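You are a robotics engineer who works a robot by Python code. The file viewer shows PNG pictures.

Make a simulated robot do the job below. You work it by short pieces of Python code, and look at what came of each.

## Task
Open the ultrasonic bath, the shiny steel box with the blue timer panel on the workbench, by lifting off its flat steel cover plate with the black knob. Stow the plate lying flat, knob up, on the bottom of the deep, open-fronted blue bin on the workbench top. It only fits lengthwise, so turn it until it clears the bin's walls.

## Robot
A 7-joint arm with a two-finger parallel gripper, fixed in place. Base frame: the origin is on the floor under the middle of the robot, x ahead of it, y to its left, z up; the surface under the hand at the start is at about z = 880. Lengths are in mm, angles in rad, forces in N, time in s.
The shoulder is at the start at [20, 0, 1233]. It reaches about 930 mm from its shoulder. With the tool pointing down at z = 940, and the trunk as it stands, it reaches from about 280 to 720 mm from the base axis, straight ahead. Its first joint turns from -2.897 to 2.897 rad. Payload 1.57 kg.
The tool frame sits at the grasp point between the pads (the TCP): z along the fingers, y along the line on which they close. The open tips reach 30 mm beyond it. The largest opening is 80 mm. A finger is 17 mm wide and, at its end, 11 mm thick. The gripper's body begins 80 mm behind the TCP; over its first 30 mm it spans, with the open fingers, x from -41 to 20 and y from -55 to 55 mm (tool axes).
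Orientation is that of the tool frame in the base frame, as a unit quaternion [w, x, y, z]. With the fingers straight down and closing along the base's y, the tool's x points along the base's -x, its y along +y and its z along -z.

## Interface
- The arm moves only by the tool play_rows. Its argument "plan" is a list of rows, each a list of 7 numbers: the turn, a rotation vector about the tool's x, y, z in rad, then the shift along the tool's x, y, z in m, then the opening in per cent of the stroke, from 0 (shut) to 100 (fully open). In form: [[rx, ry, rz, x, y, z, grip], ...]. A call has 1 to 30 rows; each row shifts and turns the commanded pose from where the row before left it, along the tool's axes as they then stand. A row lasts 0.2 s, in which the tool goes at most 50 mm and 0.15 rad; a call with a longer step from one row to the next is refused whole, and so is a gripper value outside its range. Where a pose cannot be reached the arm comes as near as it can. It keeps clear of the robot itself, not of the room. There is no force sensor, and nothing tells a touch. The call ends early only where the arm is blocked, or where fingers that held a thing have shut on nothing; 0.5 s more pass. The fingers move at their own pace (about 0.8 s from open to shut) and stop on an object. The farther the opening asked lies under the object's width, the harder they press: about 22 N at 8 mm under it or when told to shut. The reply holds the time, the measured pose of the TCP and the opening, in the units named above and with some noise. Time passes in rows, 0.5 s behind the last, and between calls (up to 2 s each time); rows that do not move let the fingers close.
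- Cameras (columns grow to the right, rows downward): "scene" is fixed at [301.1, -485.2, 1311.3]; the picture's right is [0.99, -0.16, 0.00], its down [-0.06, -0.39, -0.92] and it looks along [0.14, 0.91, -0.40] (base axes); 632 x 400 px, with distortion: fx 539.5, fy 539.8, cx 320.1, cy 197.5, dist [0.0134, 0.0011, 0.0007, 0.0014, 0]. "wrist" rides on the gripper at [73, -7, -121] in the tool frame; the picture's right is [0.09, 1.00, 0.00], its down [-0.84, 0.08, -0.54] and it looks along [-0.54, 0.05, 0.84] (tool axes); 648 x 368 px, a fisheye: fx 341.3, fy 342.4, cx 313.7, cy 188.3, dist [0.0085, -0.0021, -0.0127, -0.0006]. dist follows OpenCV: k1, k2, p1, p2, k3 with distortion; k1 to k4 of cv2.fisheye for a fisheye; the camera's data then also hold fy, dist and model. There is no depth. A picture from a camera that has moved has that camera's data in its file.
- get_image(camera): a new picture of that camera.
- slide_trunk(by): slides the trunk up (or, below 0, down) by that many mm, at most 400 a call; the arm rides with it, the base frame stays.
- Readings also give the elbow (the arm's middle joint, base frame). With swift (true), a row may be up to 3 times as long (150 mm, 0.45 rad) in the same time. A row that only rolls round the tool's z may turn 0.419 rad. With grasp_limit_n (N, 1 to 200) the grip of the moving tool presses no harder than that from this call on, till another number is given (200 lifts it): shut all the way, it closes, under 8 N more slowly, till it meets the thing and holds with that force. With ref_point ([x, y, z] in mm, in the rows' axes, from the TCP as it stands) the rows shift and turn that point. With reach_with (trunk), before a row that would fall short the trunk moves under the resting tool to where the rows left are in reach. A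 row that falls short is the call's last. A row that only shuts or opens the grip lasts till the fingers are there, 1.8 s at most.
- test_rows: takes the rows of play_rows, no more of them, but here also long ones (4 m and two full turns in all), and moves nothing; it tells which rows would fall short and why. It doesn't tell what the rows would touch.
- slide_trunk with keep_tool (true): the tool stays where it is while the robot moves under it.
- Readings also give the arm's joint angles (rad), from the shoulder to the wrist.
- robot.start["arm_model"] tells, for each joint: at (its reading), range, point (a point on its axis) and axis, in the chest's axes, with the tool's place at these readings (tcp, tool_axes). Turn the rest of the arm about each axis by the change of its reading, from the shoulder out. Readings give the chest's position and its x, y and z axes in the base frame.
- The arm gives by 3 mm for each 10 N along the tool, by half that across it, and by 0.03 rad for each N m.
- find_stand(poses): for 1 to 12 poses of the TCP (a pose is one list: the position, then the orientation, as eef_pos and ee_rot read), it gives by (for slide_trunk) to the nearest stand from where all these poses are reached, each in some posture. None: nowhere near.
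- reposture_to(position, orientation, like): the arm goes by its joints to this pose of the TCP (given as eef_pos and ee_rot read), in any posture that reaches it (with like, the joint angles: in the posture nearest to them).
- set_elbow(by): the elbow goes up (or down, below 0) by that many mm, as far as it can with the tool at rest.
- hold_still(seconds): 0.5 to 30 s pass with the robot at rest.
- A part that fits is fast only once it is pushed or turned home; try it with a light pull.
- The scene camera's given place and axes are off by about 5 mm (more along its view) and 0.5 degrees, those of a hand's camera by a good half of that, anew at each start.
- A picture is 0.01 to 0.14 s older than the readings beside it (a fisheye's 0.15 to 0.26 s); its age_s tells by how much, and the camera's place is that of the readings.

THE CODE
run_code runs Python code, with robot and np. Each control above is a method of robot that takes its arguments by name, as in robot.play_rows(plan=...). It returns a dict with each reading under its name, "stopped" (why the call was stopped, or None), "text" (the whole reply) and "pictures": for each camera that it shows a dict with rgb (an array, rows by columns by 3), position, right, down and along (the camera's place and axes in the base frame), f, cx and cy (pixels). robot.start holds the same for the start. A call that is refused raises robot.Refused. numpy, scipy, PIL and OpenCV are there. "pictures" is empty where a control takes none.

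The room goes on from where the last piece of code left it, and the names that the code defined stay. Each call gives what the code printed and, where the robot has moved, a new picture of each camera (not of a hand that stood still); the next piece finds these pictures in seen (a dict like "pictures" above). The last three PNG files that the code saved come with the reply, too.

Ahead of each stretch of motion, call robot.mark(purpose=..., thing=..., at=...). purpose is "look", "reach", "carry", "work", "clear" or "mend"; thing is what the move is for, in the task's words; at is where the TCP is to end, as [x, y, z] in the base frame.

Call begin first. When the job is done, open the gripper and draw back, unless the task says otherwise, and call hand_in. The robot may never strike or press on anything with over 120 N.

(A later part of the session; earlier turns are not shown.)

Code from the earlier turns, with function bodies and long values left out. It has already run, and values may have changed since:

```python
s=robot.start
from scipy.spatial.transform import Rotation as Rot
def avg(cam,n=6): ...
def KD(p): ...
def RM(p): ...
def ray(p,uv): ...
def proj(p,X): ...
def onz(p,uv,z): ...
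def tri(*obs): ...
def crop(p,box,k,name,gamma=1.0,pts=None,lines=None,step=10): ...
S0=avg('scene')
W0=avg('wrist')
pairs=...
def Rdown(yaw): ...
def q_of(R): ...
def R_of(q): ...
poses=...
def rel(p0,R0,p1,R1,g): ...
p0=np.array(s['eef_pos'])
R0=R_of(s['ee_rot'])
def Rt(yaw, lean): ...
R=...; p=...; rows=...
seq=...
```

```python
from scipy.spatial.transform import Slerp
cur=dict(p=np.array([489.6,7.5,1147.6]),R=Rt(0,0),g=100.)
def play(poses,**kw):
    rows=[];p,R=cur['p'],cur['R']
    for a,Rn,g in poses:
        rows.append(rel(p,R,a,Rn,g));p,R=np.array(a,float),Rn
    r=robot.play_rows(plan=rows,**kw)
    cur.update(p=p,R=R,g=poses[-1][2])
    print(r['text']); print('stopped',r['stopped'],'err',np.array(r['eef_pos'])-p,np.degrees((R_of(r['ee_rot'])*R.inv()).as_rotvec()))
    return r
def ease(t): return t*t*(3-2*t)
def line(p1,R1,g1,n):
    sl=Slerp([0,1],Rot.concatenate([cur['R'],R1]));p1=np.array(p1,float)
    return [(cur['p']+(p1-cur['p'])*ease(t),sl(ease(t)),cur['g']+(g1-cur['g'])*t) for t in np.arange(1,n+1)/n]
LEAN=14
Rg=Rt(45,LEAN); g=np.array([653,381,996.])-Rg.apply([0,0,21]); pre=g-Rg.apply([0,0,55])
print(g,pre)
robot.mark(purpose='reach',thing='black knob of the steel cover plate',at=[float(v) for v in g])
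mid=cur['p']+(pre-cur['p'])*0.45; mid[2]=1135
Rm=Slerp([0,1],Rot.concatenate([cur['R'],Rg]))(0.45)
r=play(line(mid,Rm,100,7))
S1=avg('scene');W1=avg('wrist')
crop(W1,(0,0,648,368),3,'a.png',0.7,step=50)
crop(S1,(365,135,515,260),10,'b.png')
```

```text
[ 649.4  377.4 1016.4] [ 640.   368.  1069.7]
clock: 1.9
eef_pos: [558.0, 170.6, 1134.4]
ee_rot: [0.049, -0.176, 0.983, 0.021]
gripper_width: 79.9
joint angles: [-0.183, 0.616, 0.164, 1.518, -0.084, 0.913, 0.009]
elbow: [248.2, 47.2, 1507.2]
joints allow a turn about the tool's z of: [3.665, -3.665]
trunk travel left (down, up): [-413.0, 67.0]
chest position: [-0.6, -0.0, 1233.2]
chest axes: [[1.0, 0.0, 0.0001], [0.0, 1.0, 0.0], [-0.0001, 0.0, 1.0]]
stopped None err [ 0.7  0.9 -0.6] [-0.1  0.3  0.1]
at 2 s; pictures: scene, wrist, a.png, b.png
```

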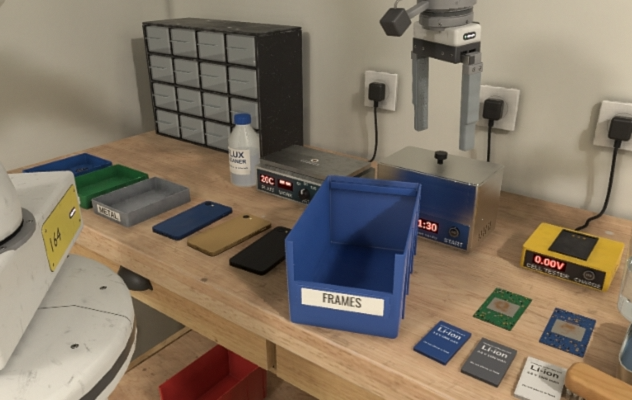

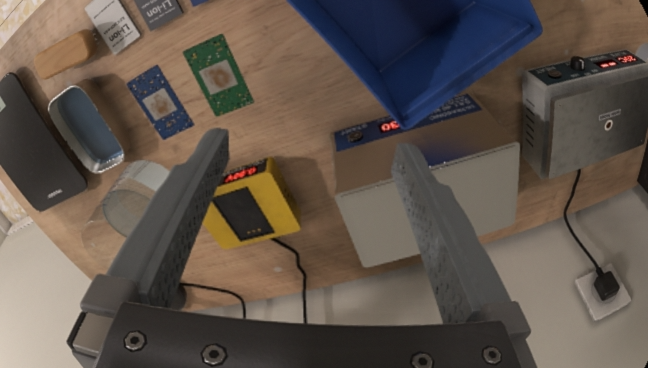

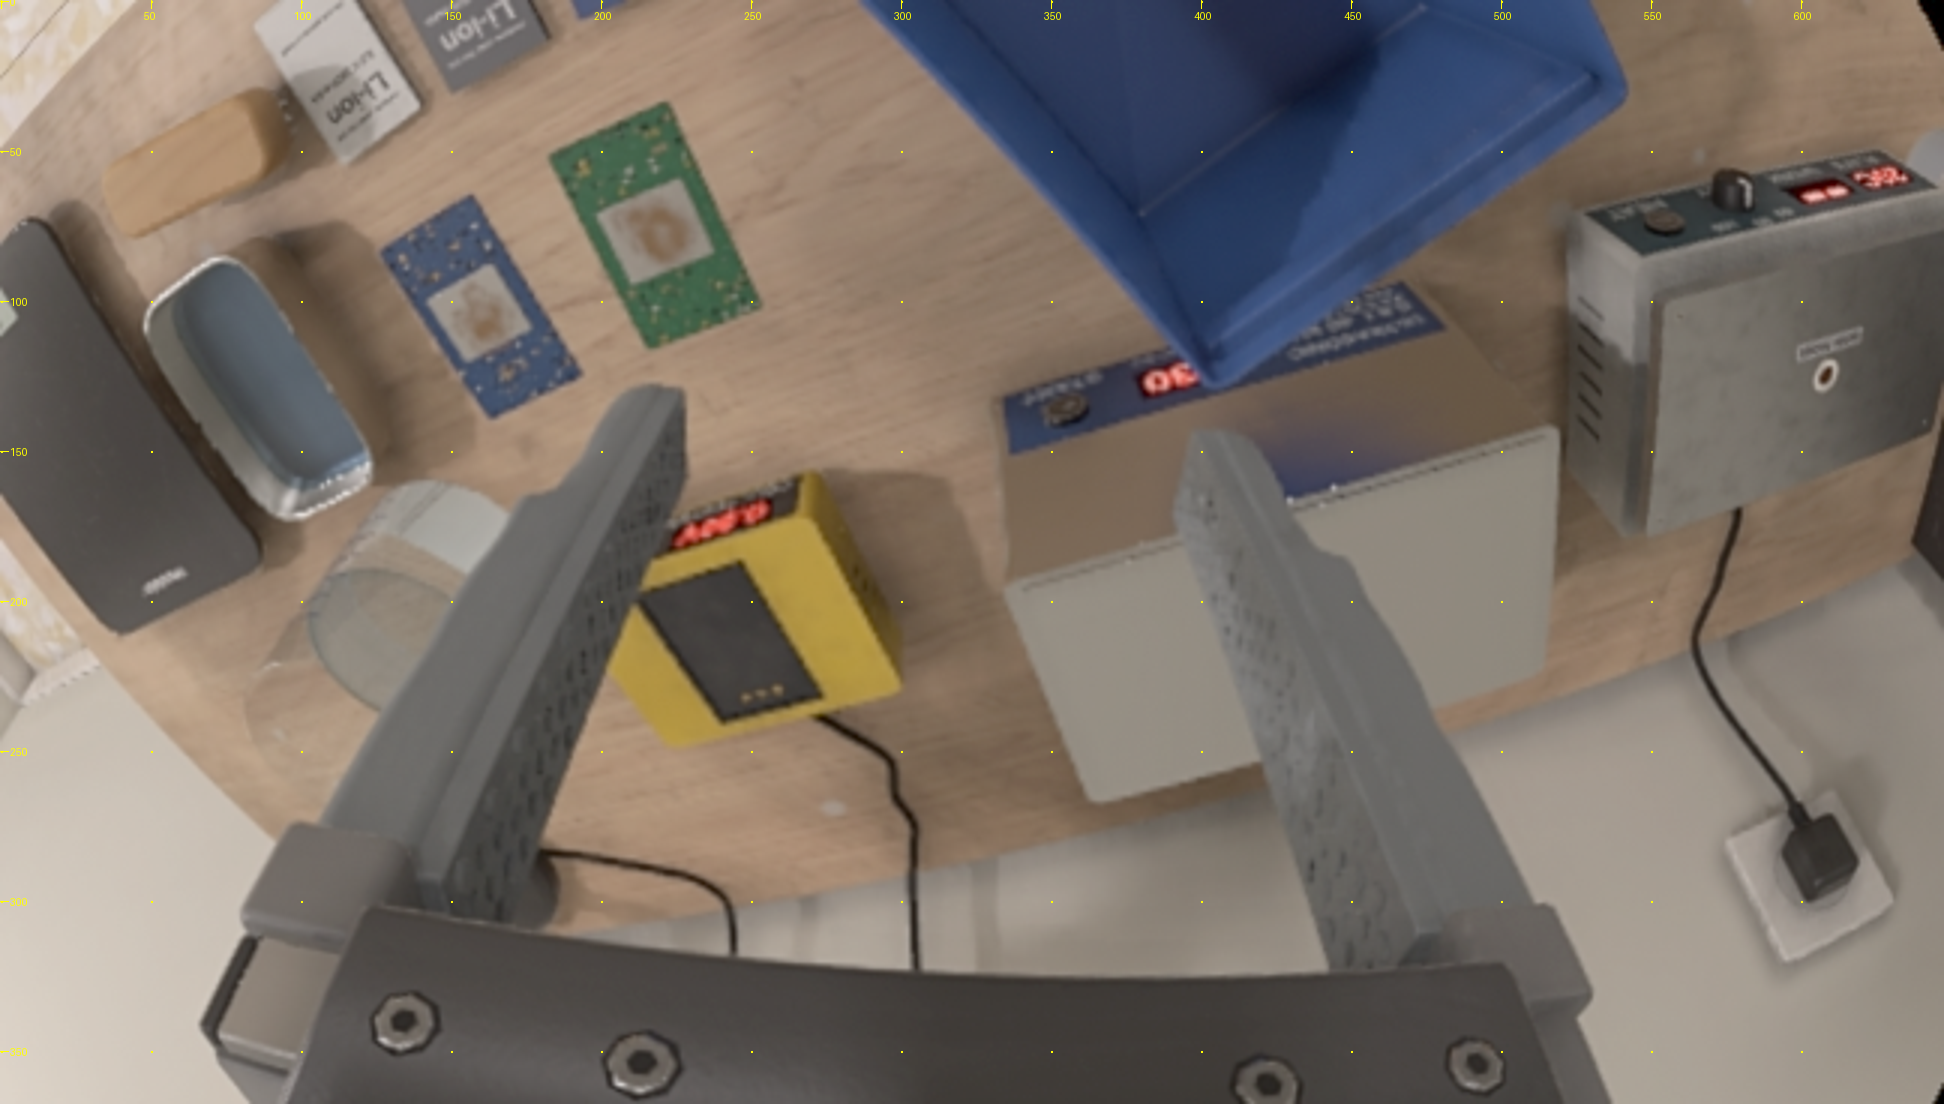

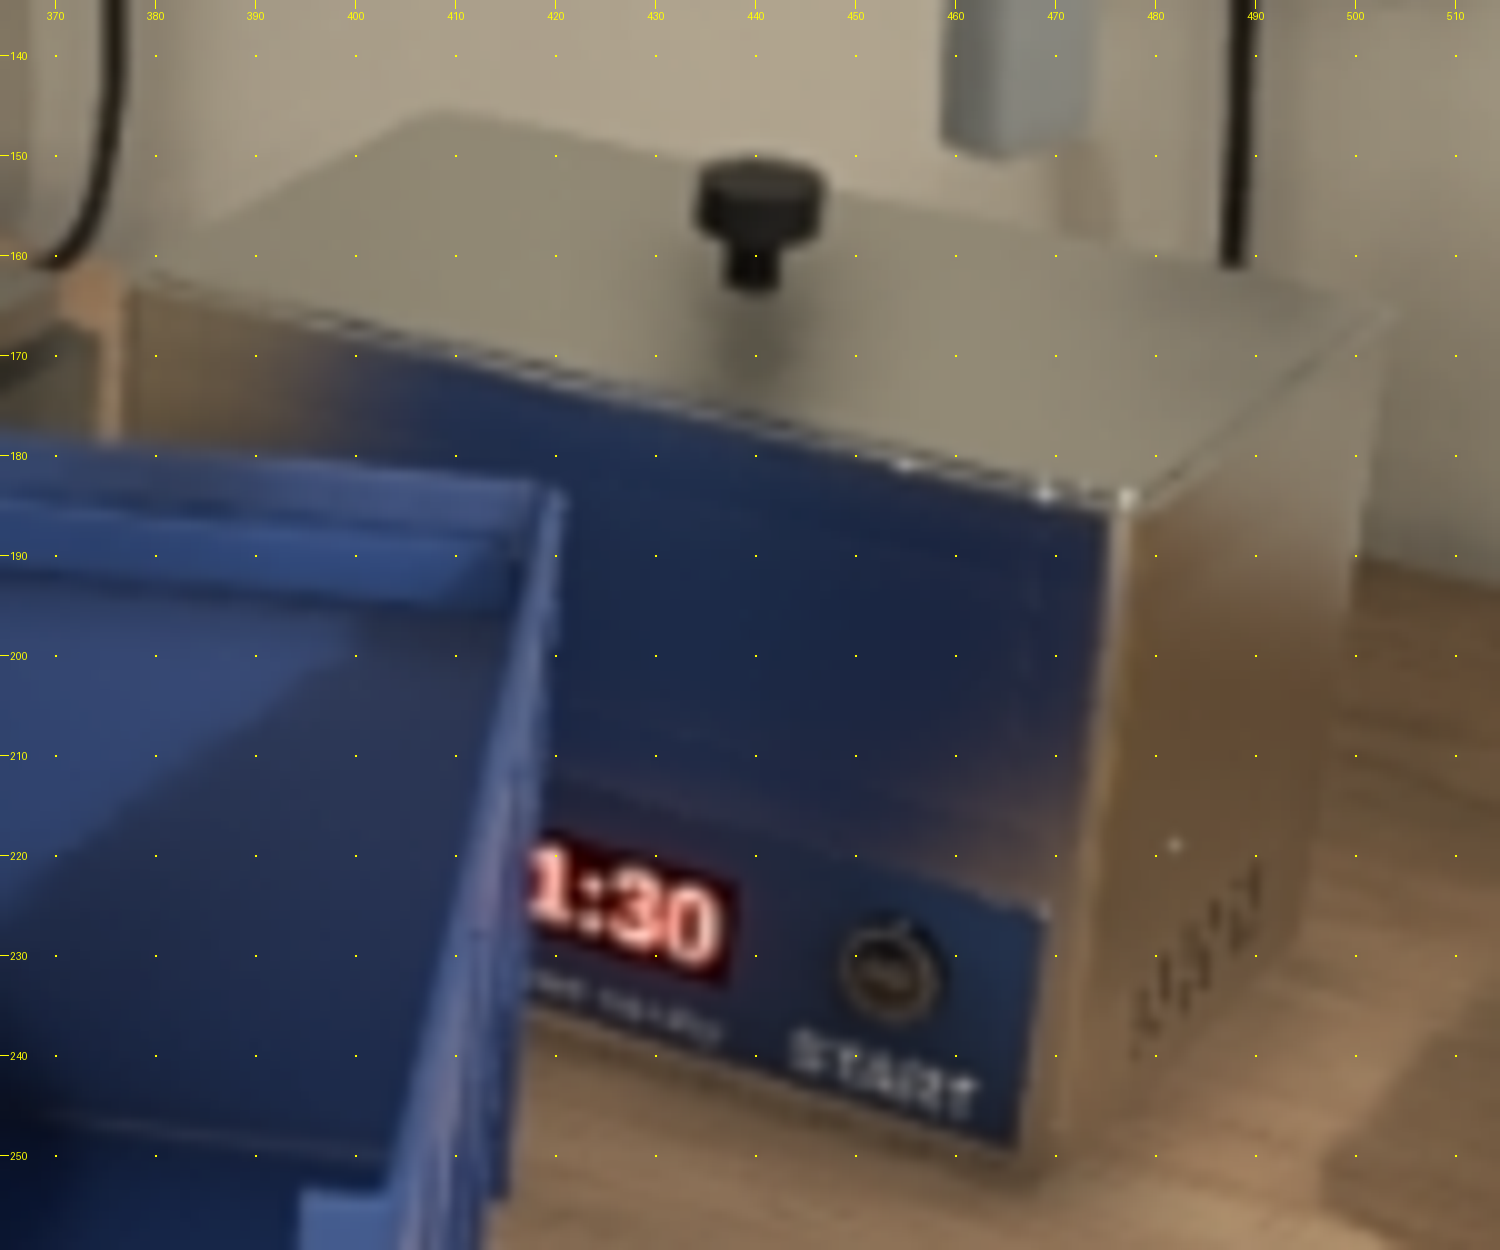

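```python
crop(W1,(320,85,530,280),7,'a.png',0.8)
crop(W1,(275,0,555,140),6,'b.png',0.55)
crop(W1,(75,0,265,150),7,'c.png',0.8)
```

```text
at 2 s; pictures: a.png, b.png, c.png
```

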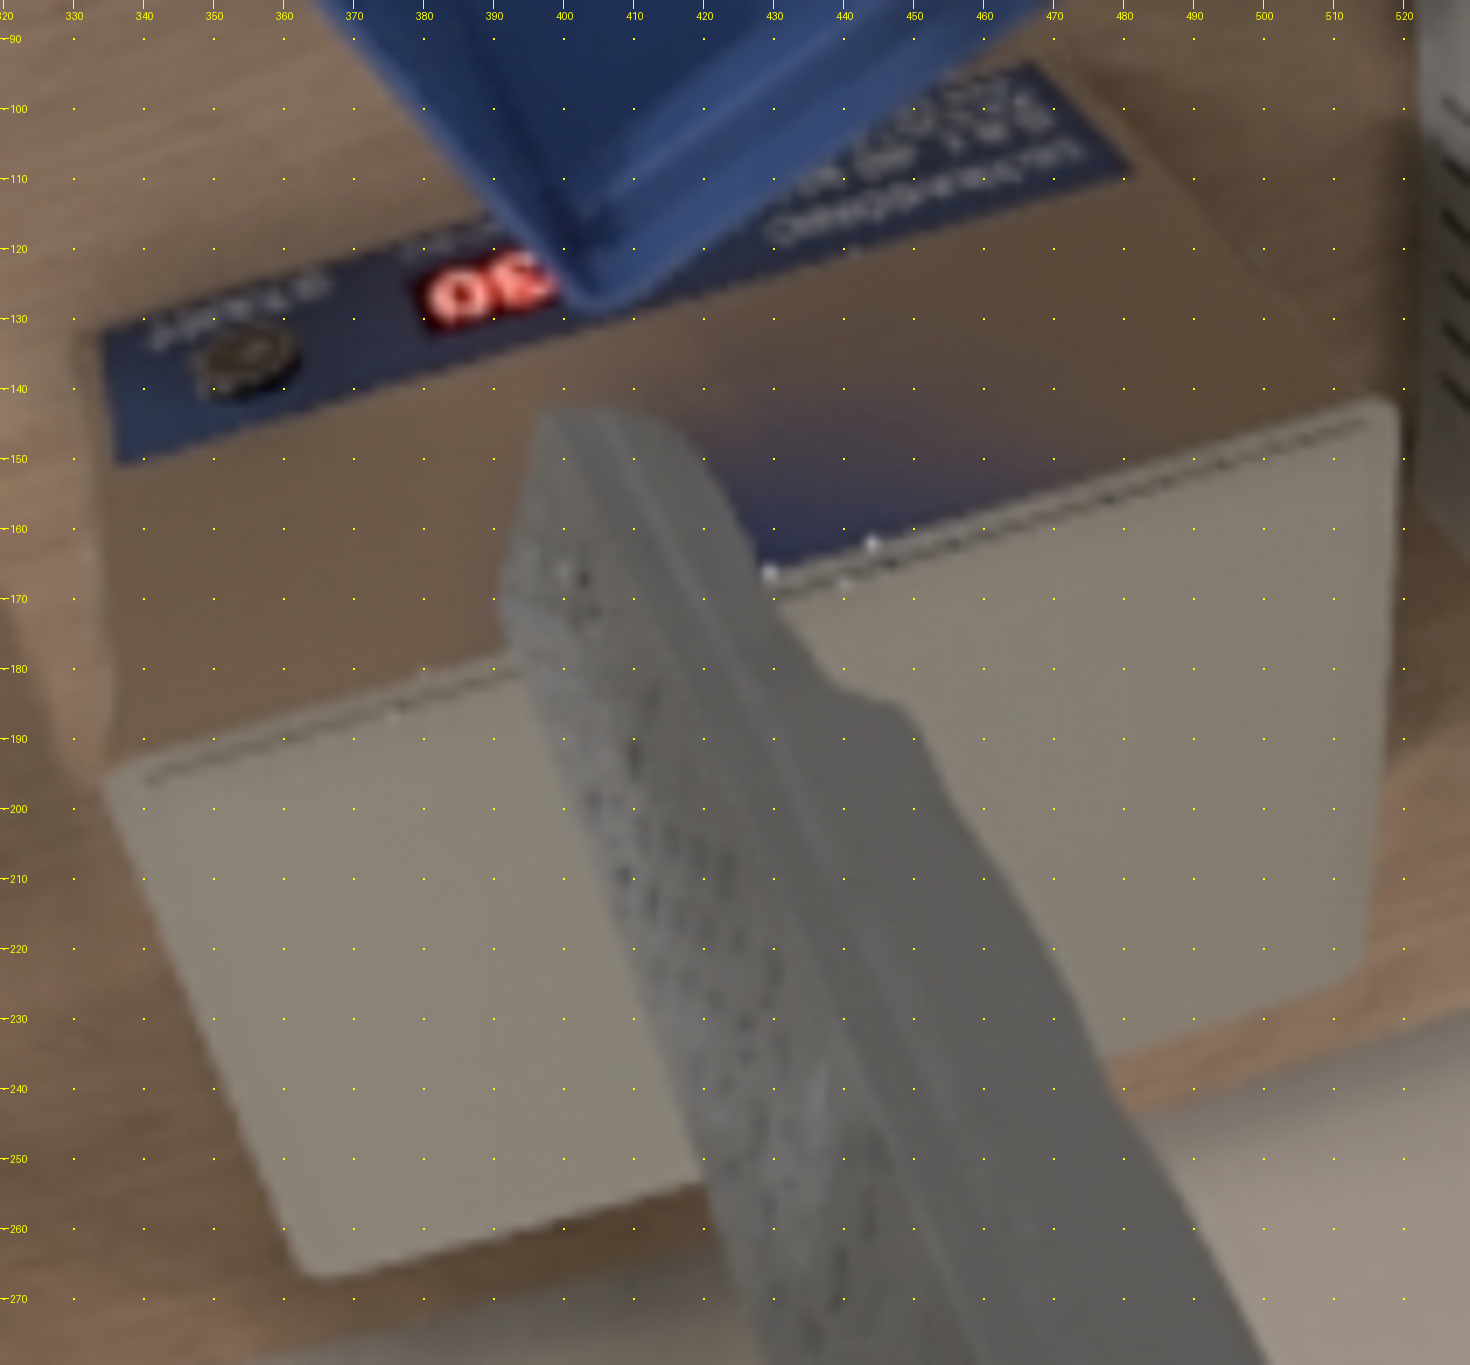

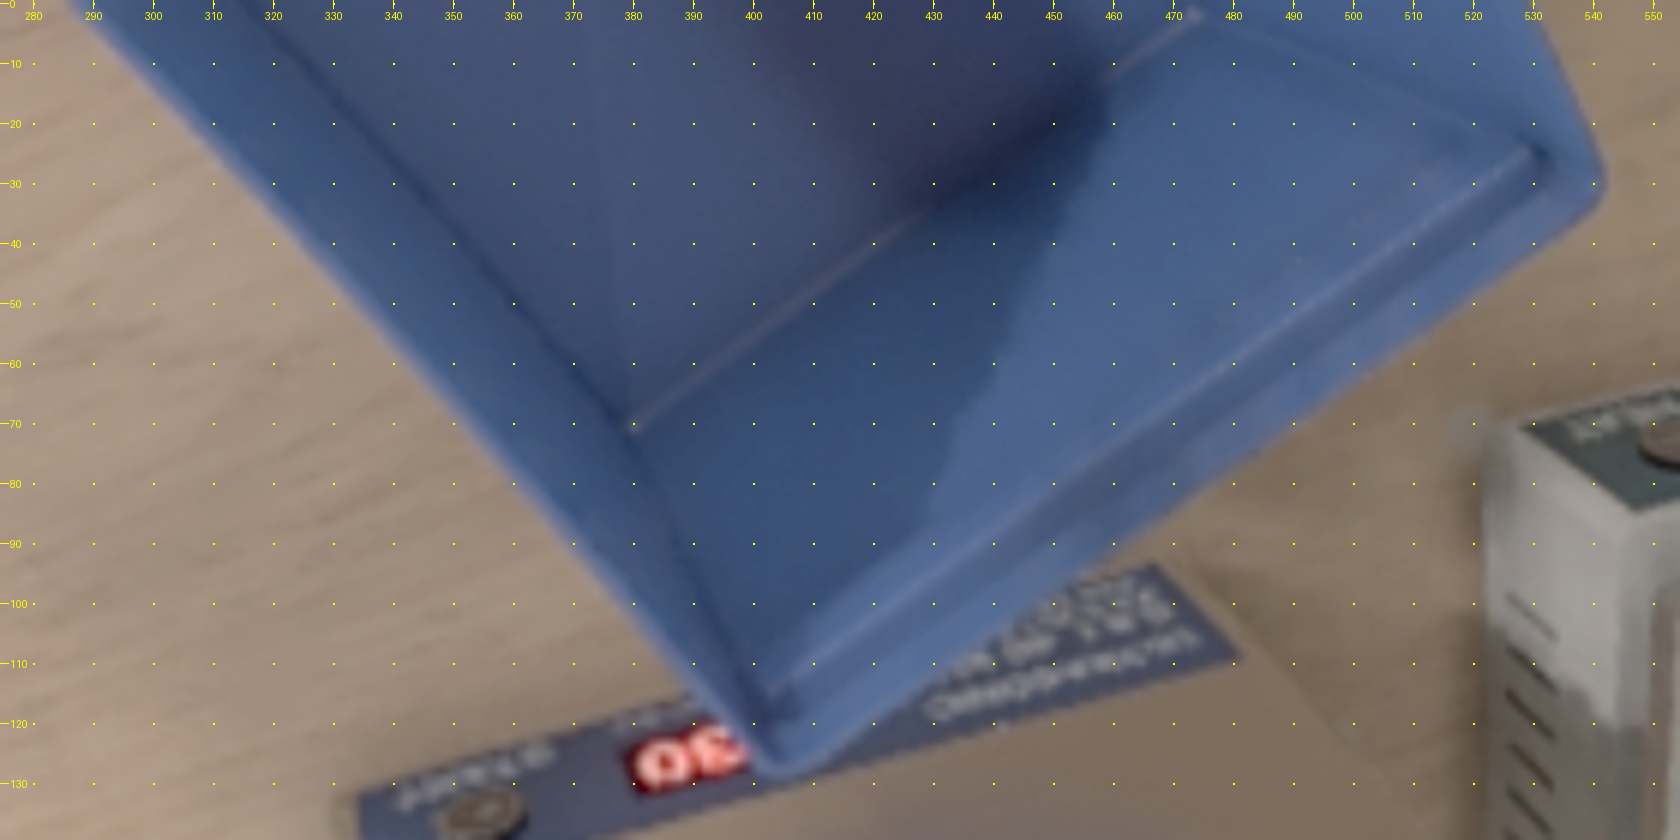

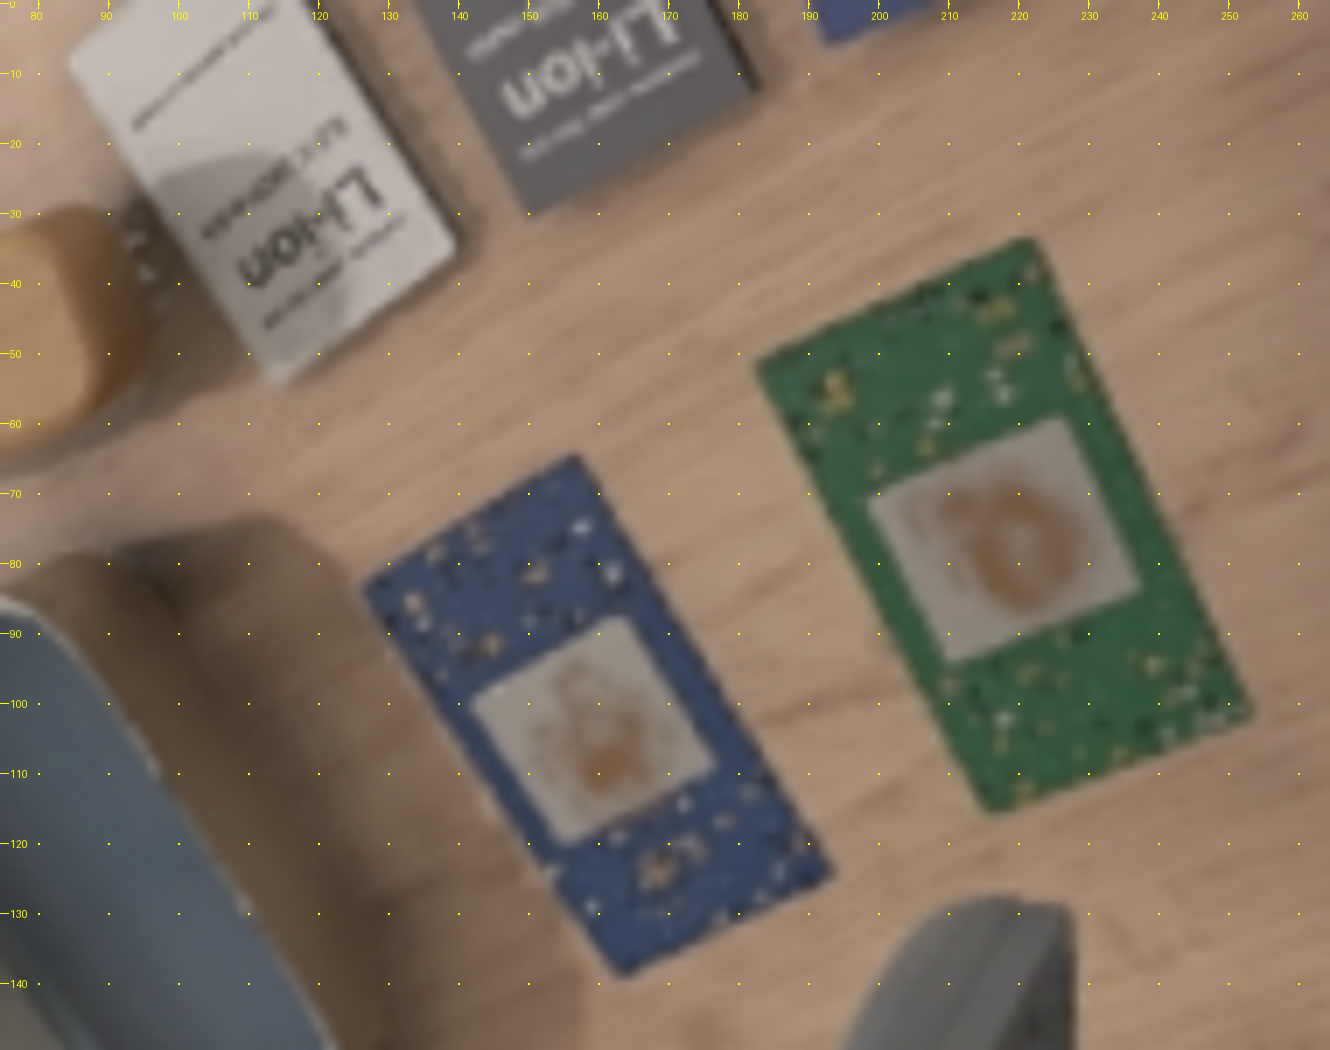

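```python
def fingerlines(p,R,w):
    L=[]
    for sg in(1,-1):
        c=[[-8.5,sg*w/2,30],[8.5,sg*w/2,30],[8.5,sg*(w/2+11),30],[-8.5,sg*(w/2+11),30],[-8.5,sg*w/2,30]]
        L.append(np.array(p)+R.apply(c))
        for q in c[:2]: L.append(np.array(p)+R.apply([[q[0],q[1],z] for z in np.linspace(30,-70,8)]))
    return L
T0=(np.array(s['eef_pos']),R_of(s['ee_rot']));T1=(np.array(r['eef_pos']),R_of(r['ee_rot']))
crop(S0,(340,0,510,205),6,'a.png',lines=[proj(S0,L) for L in fingerlines(*T0,80)],pts=proj(S0,W0['position']))
crop(S1,(370,0,500,160),8,'b.png',lines=[proj(S0,L) for L in fingerlines(*T1,80)],pts=proj(S0,W1['position']))
crop(W1,(100,100,520,330),4,'c.png',lines=[proj(W1,L) for L in fingerlines(*T1,80)],step=20)
```

```text
at 2 s; pictures: a.png, b.png, c.png
```

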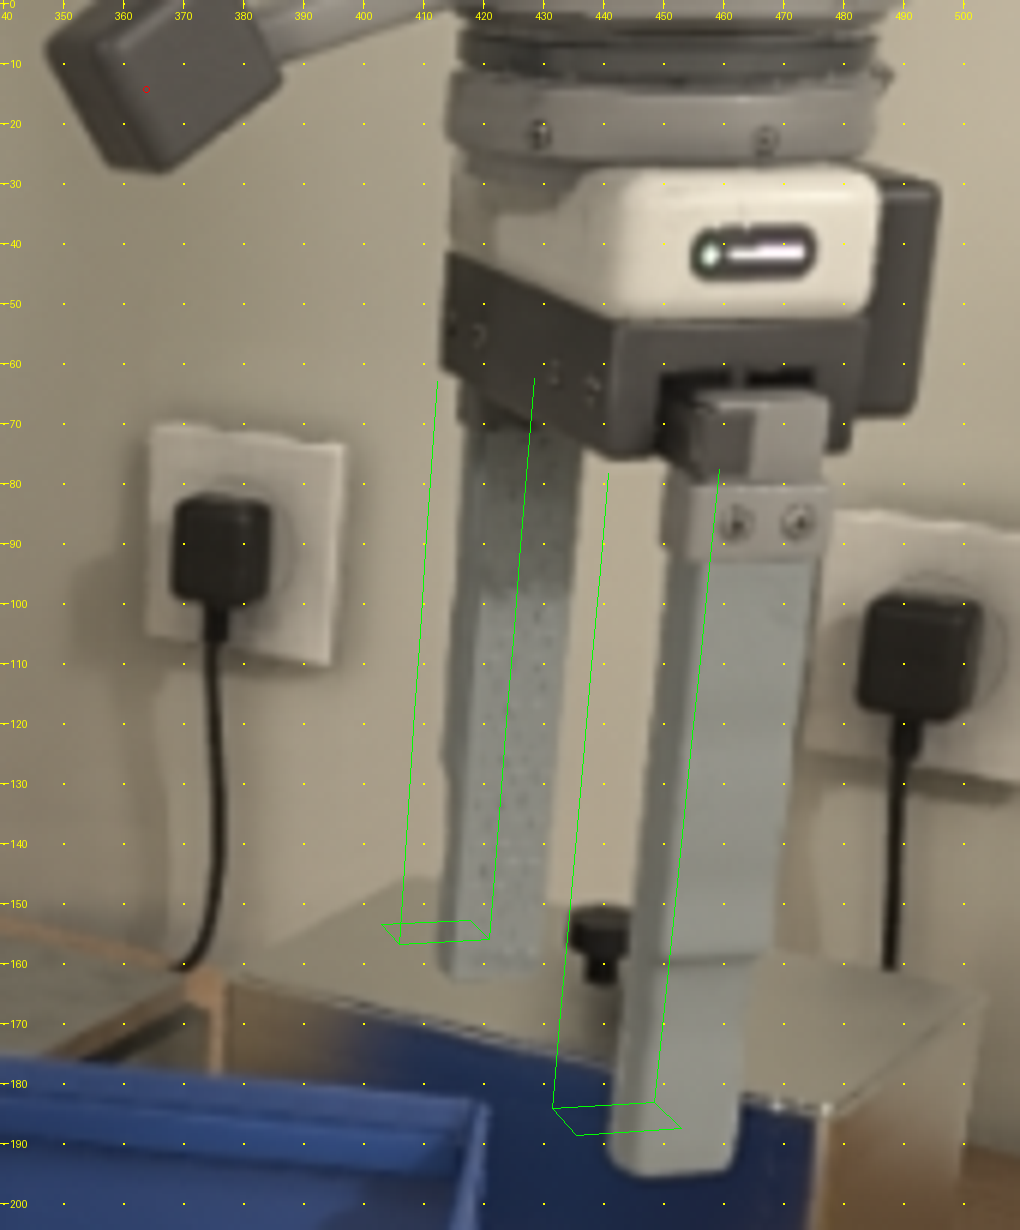

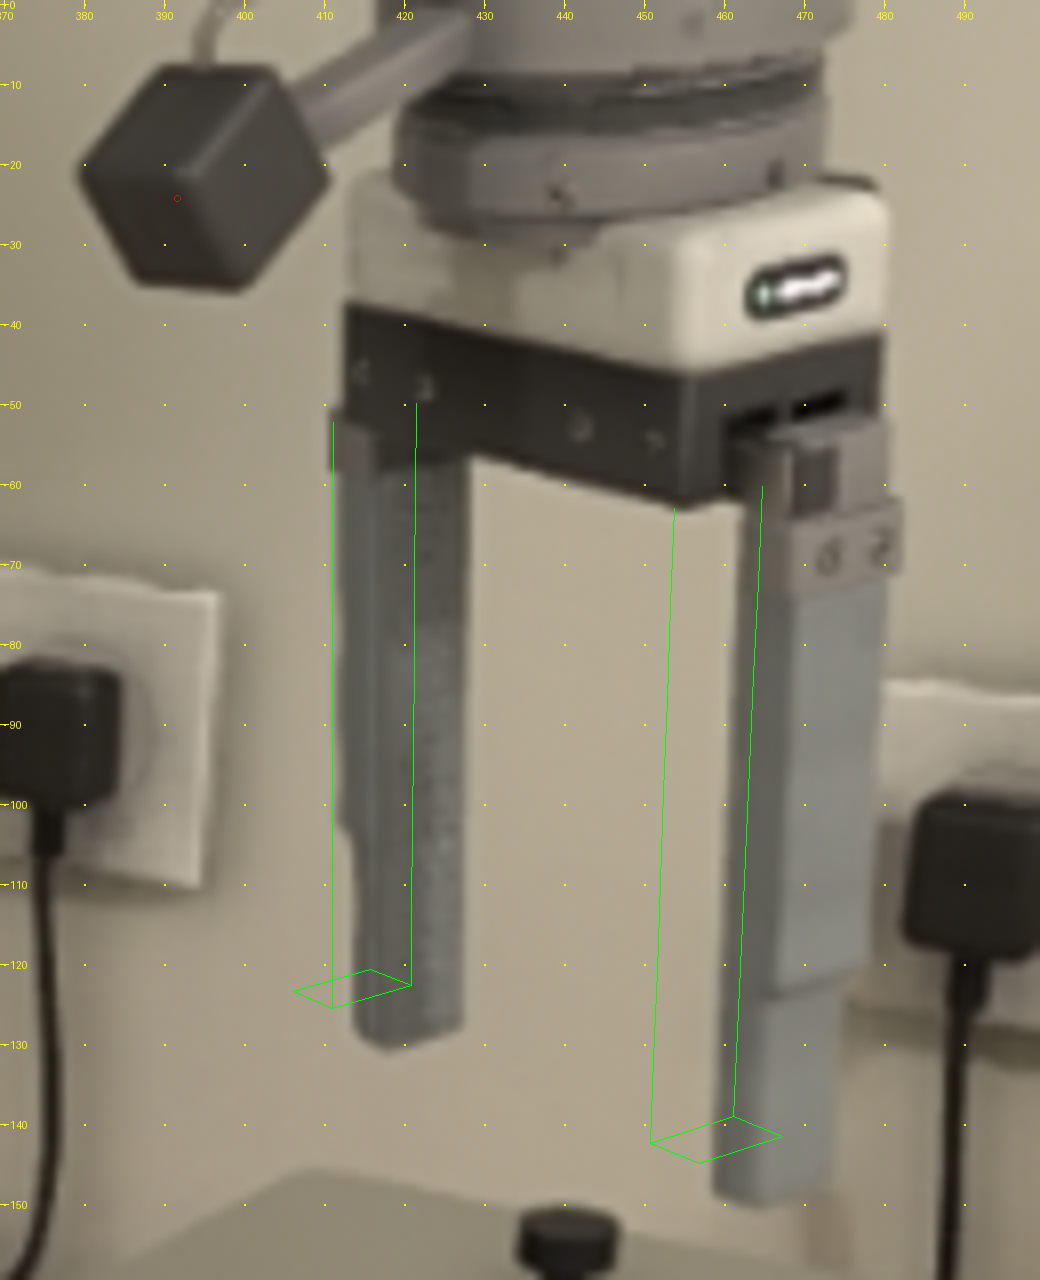

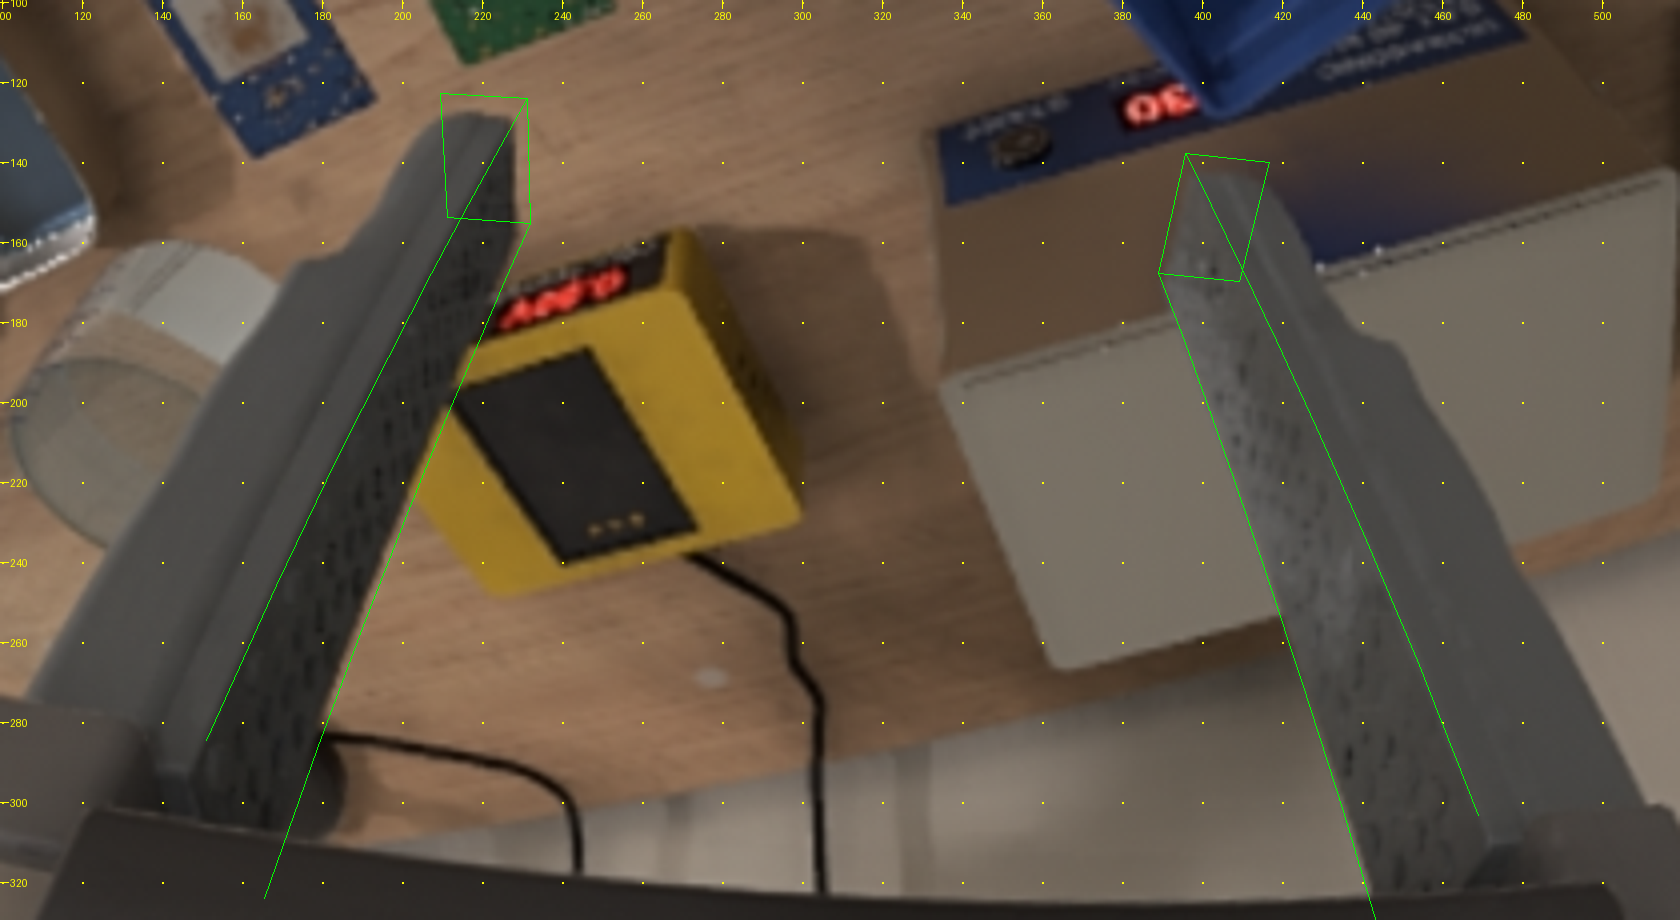

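```python
from scipy.optimize import least_squares
views={'S':S0,'W0':W0,'W1':W1}; tools={'W0':T0,'W1':T1}
pts={f'p{i}':{'S':a,'W0':b} for i,(a,b) in enumerate(pairs)}
for i,uv in {1:(192.5,6.3),4:(182,13),5:(150,30.7),8:(140,35),10:(215.7,116.3),11:(182,51.3),12:(222,33),13:(194,124.3),14:(163.3,139.7),15:(126,83.5),16:(157,64),17:(474,2)}.items(): pts[f'p{i}']['W1']=uv
pts['floorBL']=pts.pop('p17');pts['postR_top']=pts.pop('p18');pts['postR_low']=pts.pop('p19')
pts.update(
 gFL={'S':(496,287),'W1':(254,101.7)},
 floorBR={'W0':(494.3,136.3),'W1':(379.5,71)},
 knobtop={'S':(440.5,152.2),'W0':(573.5,245.5)},
 knobbase={'S':(439.6,162.7),'W0':(566.5,236.5)},
 panel={'S':(466,249.5),'W0':(469,193.3),'W1':(334,132)},
 panel2={'S':(469,225.5),'W0':(480,211),'W1':(335.7,151.3)},
 start={'S':(453.2,231.7),'W0':(488.5,193.3),'W1':(354.5,135.7)},
 bFR={'S':(477,186),'W0':(495.5,250.5),'W1':(333.3,194.5)},
 bFL={'S':(376,162.7),'W0':(612.7,164.7),'W1':(519.3,140)},
 bBL={'S':(407.5,145),'W0':(618.5,222),'W1':(514,224)},
 bBR={'S':(505.5,165.3),'W1':(362.7,268)},
 binBR={'S':(421,183),'W0':(538.7,191.5),'W1':(404.3,131)},
 binBL={'S':(327.3,174.5),'W0':(615,84),'W1':(544,32)},
)
# points known in the tool frame: (tool pose, view, tool point, pixel, sigma)
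known=[(T0,'S',[0,40,30],(422.3,162.7),1),(T0,'S',[0,-51,30],(453.3,195.3),1),(T0,'S',[8.5,-40,30],(440.3,191.5),1.2),
(T1,'S',[8.5,40,30],(418,131),1),(T1,'S',[-8.5,40,30],(427.3,128),1),(T1,'S',[8.5,-40,30],(458.4,148.7),1),(T1,'S',[8.5,-51,30],(464.4,151),1),
(T1,'W1',[8.5,-40,30],(228,128),2),(T1,'W1',[8.5,40,30],(397,142.3),2),(T1,'W1',[-8.5,-40,30],(228.3,158),2),(T1,'W1',[-8.5,40,30],(390.3,171.5),2)]
def adj(p,d):
    q=dict(p);R=RM(p);q['position']=p['position']+R.T@d[:3];R2=Rot.from_rotvec(np.radians(d[3:6])).as_matrix().T@R
    q['right'],q['down'],q['along']=R2;return q
def BA():
    names=list(pts);wn=[k for k in views if k!='S']
    X0=np.array([tri(*[(views[v],uv) for v,uv in pts[n].items()])[0] for n in names])
    nc=12+6*len(wn)
    def cams(x):
        C={'S':adj(views['S'],x[:6])}
        for i,k in enumerate(wn): C[k]=adj(views[k],x[6:12]+x[12+6*i:18+6*i])
        return C
    sig=np.r_[[5,5,8,.5,.5,.5],[3,3,4,.3,.3,.3],[.5,.5,.5,.1,.1,.1]*len(wn)]
    idx={v:[i for i,n in enumerate(names) if v in pts[n]] for v in views}
    def res(x):
        C=cams(x);X=x[nc:].reshape(-1,3);o=[x[:nc]/sig]
        for v in views:
            if idx[v]: o.append(((proj(C[v],X[idx[v]])-[pts[names[i]][v] for i in idx[v]])/0.6).ravel())
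        for T,v,q,uv,sg in known: o.append((proj(C[v],T[0]+T[1].apply(q))[0]-uv)/sg)
        zz=X[[names.index(n) for n in['p10','p11','p12','p13','p14','p15','p16','gFL']],2];o.append((zz-zz.mean())/.4)
        zz=X[[names.index(n) for n in['bFR','bFL','bBL','bBR']],2];o.append((zz-zz.mean())/.7)
        return np.concatenate(o)
    f=least_squares(res,np.r_[np.zeros(nc),X0.ravel()],loss='soft_l1',f_scale=2)
    print('rms',np.sqrt(np.mean(f.fun**2)),'scene',np.round(f.x[:6],2).tolist(),'wrist',np.round(f.x[6:12],2).tolist())
    return cams(f.x),dict(zip(names,f.x[nc:].reshape(-1,3))),f.x[:6],f.x[6:12]
C,X,dS,dW=BA()
for n in X: print(n,X[n],[round(float(np.linalg.norm(proj(C[v],X[n])[0]-uv)),1) for v,uv in pts[n].items()])
ang=lambda d:round(float(np.degrees(np.arctan2(d[1],d[0]))),1)
for a,b in[('bFR','bFL'),('bBR','bBL'),('bFR','bBR'),('bFL','bBL'),('binBR','binBL'),('floorBR','floorBL')]: print(a,b,np.linalg.norm(X[b]-X[a]),ang(X[b]-X[a]))
```

```text
rms 0.41621568948534193 scene [-6.78, -5.03, -5.86, 0.1, -0.27, -0.27] wrist [1.73, -1.33, 1.52, 0.17, -0.18, 0.32]
p0 [543.3  75.5 883.6] [0.0, 0.0]
p1 [572.3  43.  883.6] [0.2, 0.1, 0.1]
p2 [518.3  -4.4 882.8] [0.3, 0.3]
p3 [489.8  28.3 881.2] [0.3, 0.3]
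p4 [582.8  33.9 883. ] [0.1, 0.6, 0.5]
p5 [613.6   3.3 883.6] [0.2, 0.1, 0.2]
p6 [563.7 -47.8 883.2] [0.1, 0.2]
p7 [532.7 -17.7 882.8] [0.2, 0.2]
p8 [622.2  -8.  883.5] [0.2, 0.3, 0.2]
p9 [575.1 -63.  883.7] [0.0, 0.0]
p10 [691.2 108.1 879.7] [0.2, 0.3, 0.2]
p11 [626.6  45.9 879.6] [0.2, 0.4, 0.1]
p12 [590.9  83.  879.6] [0.1, 0.1, 0.1]
p13 [712.8  84.8 879.7] [0.3, 0.4, 0.3]
p14 [750.6  50.3 879.6] [0.1, 0.2, 0.1]
p15 [689.7 -14.9 879.6] [0.2, 0.2, 0.1]
p16 [651.8  20.  879.6] [0.0, 0.2, 0.3]
floorBL [435.2 309.2 886. ] [0.1, 0.3, 0.2]
postR_top [ 467.4   52.  1003.6] [0.6, 0.4]
postR_low [468.5  53.5 946.4] [0.5, 0.4]
gFL [654.9 144.9 879.6] [0.0, 0.0]
floorBR [558.6 256.2 887.2] [0.0, 0.0]
knobtop [ 630.2  346.  1022.8] [0.1, 0.1]
knobbase [ 631.3  347.4 1003.4] [0.1, 0.1]
panel [649.3 245.8 887.9] [0.2, 0.4, 0.2]
panel2 [648.6 244.5 932.3] [0.2, 0.5, 0.2]
start [630.8 260.2 914.5] [0.1, 0.1, 0.2]
bFR [ 653.4  239.1 1002.9] [1.2, 0.9, 0.1]
bFL [ 523.4  369.8 1002.4] [1.0, 0.5, 0.1]
bBL [ 606.4  452.  1002.6] [0.1, 0.3, 0.2]
bBR [ 737.7  320.6 1002.5] [0.3, 0.2]
binBR [ 568.9  261.5 1003.5] [0.2, 0.6, 0.5]
binBL [ 431.5  320.8 1002.5] [0.4, 0.3, 0.1]
bFR bFL 184.334147925839 134.8
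bBR bBL 185.70395781460834 135.0
bFR bBR 117.25547982336236 44.1
bFL bBL 116.78509643649765 44.7
binBR binBL 149.68214185337084 156.7
floorBR floorBL 134.23002854076904 156.8
at 2 s; pictures: none, as the robot has not moved
```

```python
LEAN=6
Rg=Rt(44.8,LEAN); g=np.array([630.5,346,1018.])-Rg.apply([0,0,20]); pre=g-Rg.apply([0,0,42])
Rb=Rt(-23.3,LEAN); b=np.array([455,180,901.])-Rb.apply([0,0,20])
seq=[(pre,Rg),(g,Rg),(g+[0,0,50],Rg),(b+[0,0,170],Rb),(b,Rb),(b+[0,0,170],Rb)]
rows=[];p,R=cur['p'],cur['R']
for a,Rn in seq:
    rows.append(rel(p,R,a,Rn,60));p,R=np.array(a,float),Rn
t=robot.test_rows(plan=rows)['text'];print(t,g,pre)
if t.startswith('every'):
    robot.mark(purpose='reach',thing='black knob of the steel cover plate',at=[float(v) for v in g])
    r=play(line(pre,Rg,60,8))
    T2=(np.array(r['eef_pos']),R_of(r['ee_rot']))
    S2=avg('scene');W2=avg('wrist')
    W2a=adj(W2,dW)
    crop(W2,(130,40,510,290),5,'a.png',0.8,pts=proj(W2a,[X[n] for n in['knobtop','knobbase','bFR','bFL','bBL','bBR']]),step=20)
    crop(S2,(365,60,515,200),9,'b.png',lines=[proj(C['S'],L) for L in fingerlines(*T2,r['gripper_width'])])
    crop(W2,(270,110,360,200),12,'c.png',0.5)
```

```text
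every row is in reach [ 629.   344.5 1037.9] [ 625.9  341.4 1079.7]
clock: 4.0
eef_pos: [624.6, 340.5, 1081.1]
ee_rot: [0.047, -0.383, 0.923, 0.019]
gripper_width: 48.0
joint angles: [-0.421, 1.11, 0.236, 0.752, -0.197, 1.196, -0.206]
elbow: [325.6, 143.7, 1364.1]
joints allow a turn about the tool's z of: [3.491, -2.967]
trunk travel left (down, up): [-413.0, 67.0]
chest position: [-0.7, -0.0, 1233.2]
chest axes: [[1.0, 0.0, 0.0002], [0.0, 1.0, 0.0], [-0.0002, 0.0, 1.0]]
stopped None err [-1.3 -0.9  1.4] [-0.2  0.1  0.3]
at 4 s; pictures: scene, wrist, a.png, b.png, c.png
```

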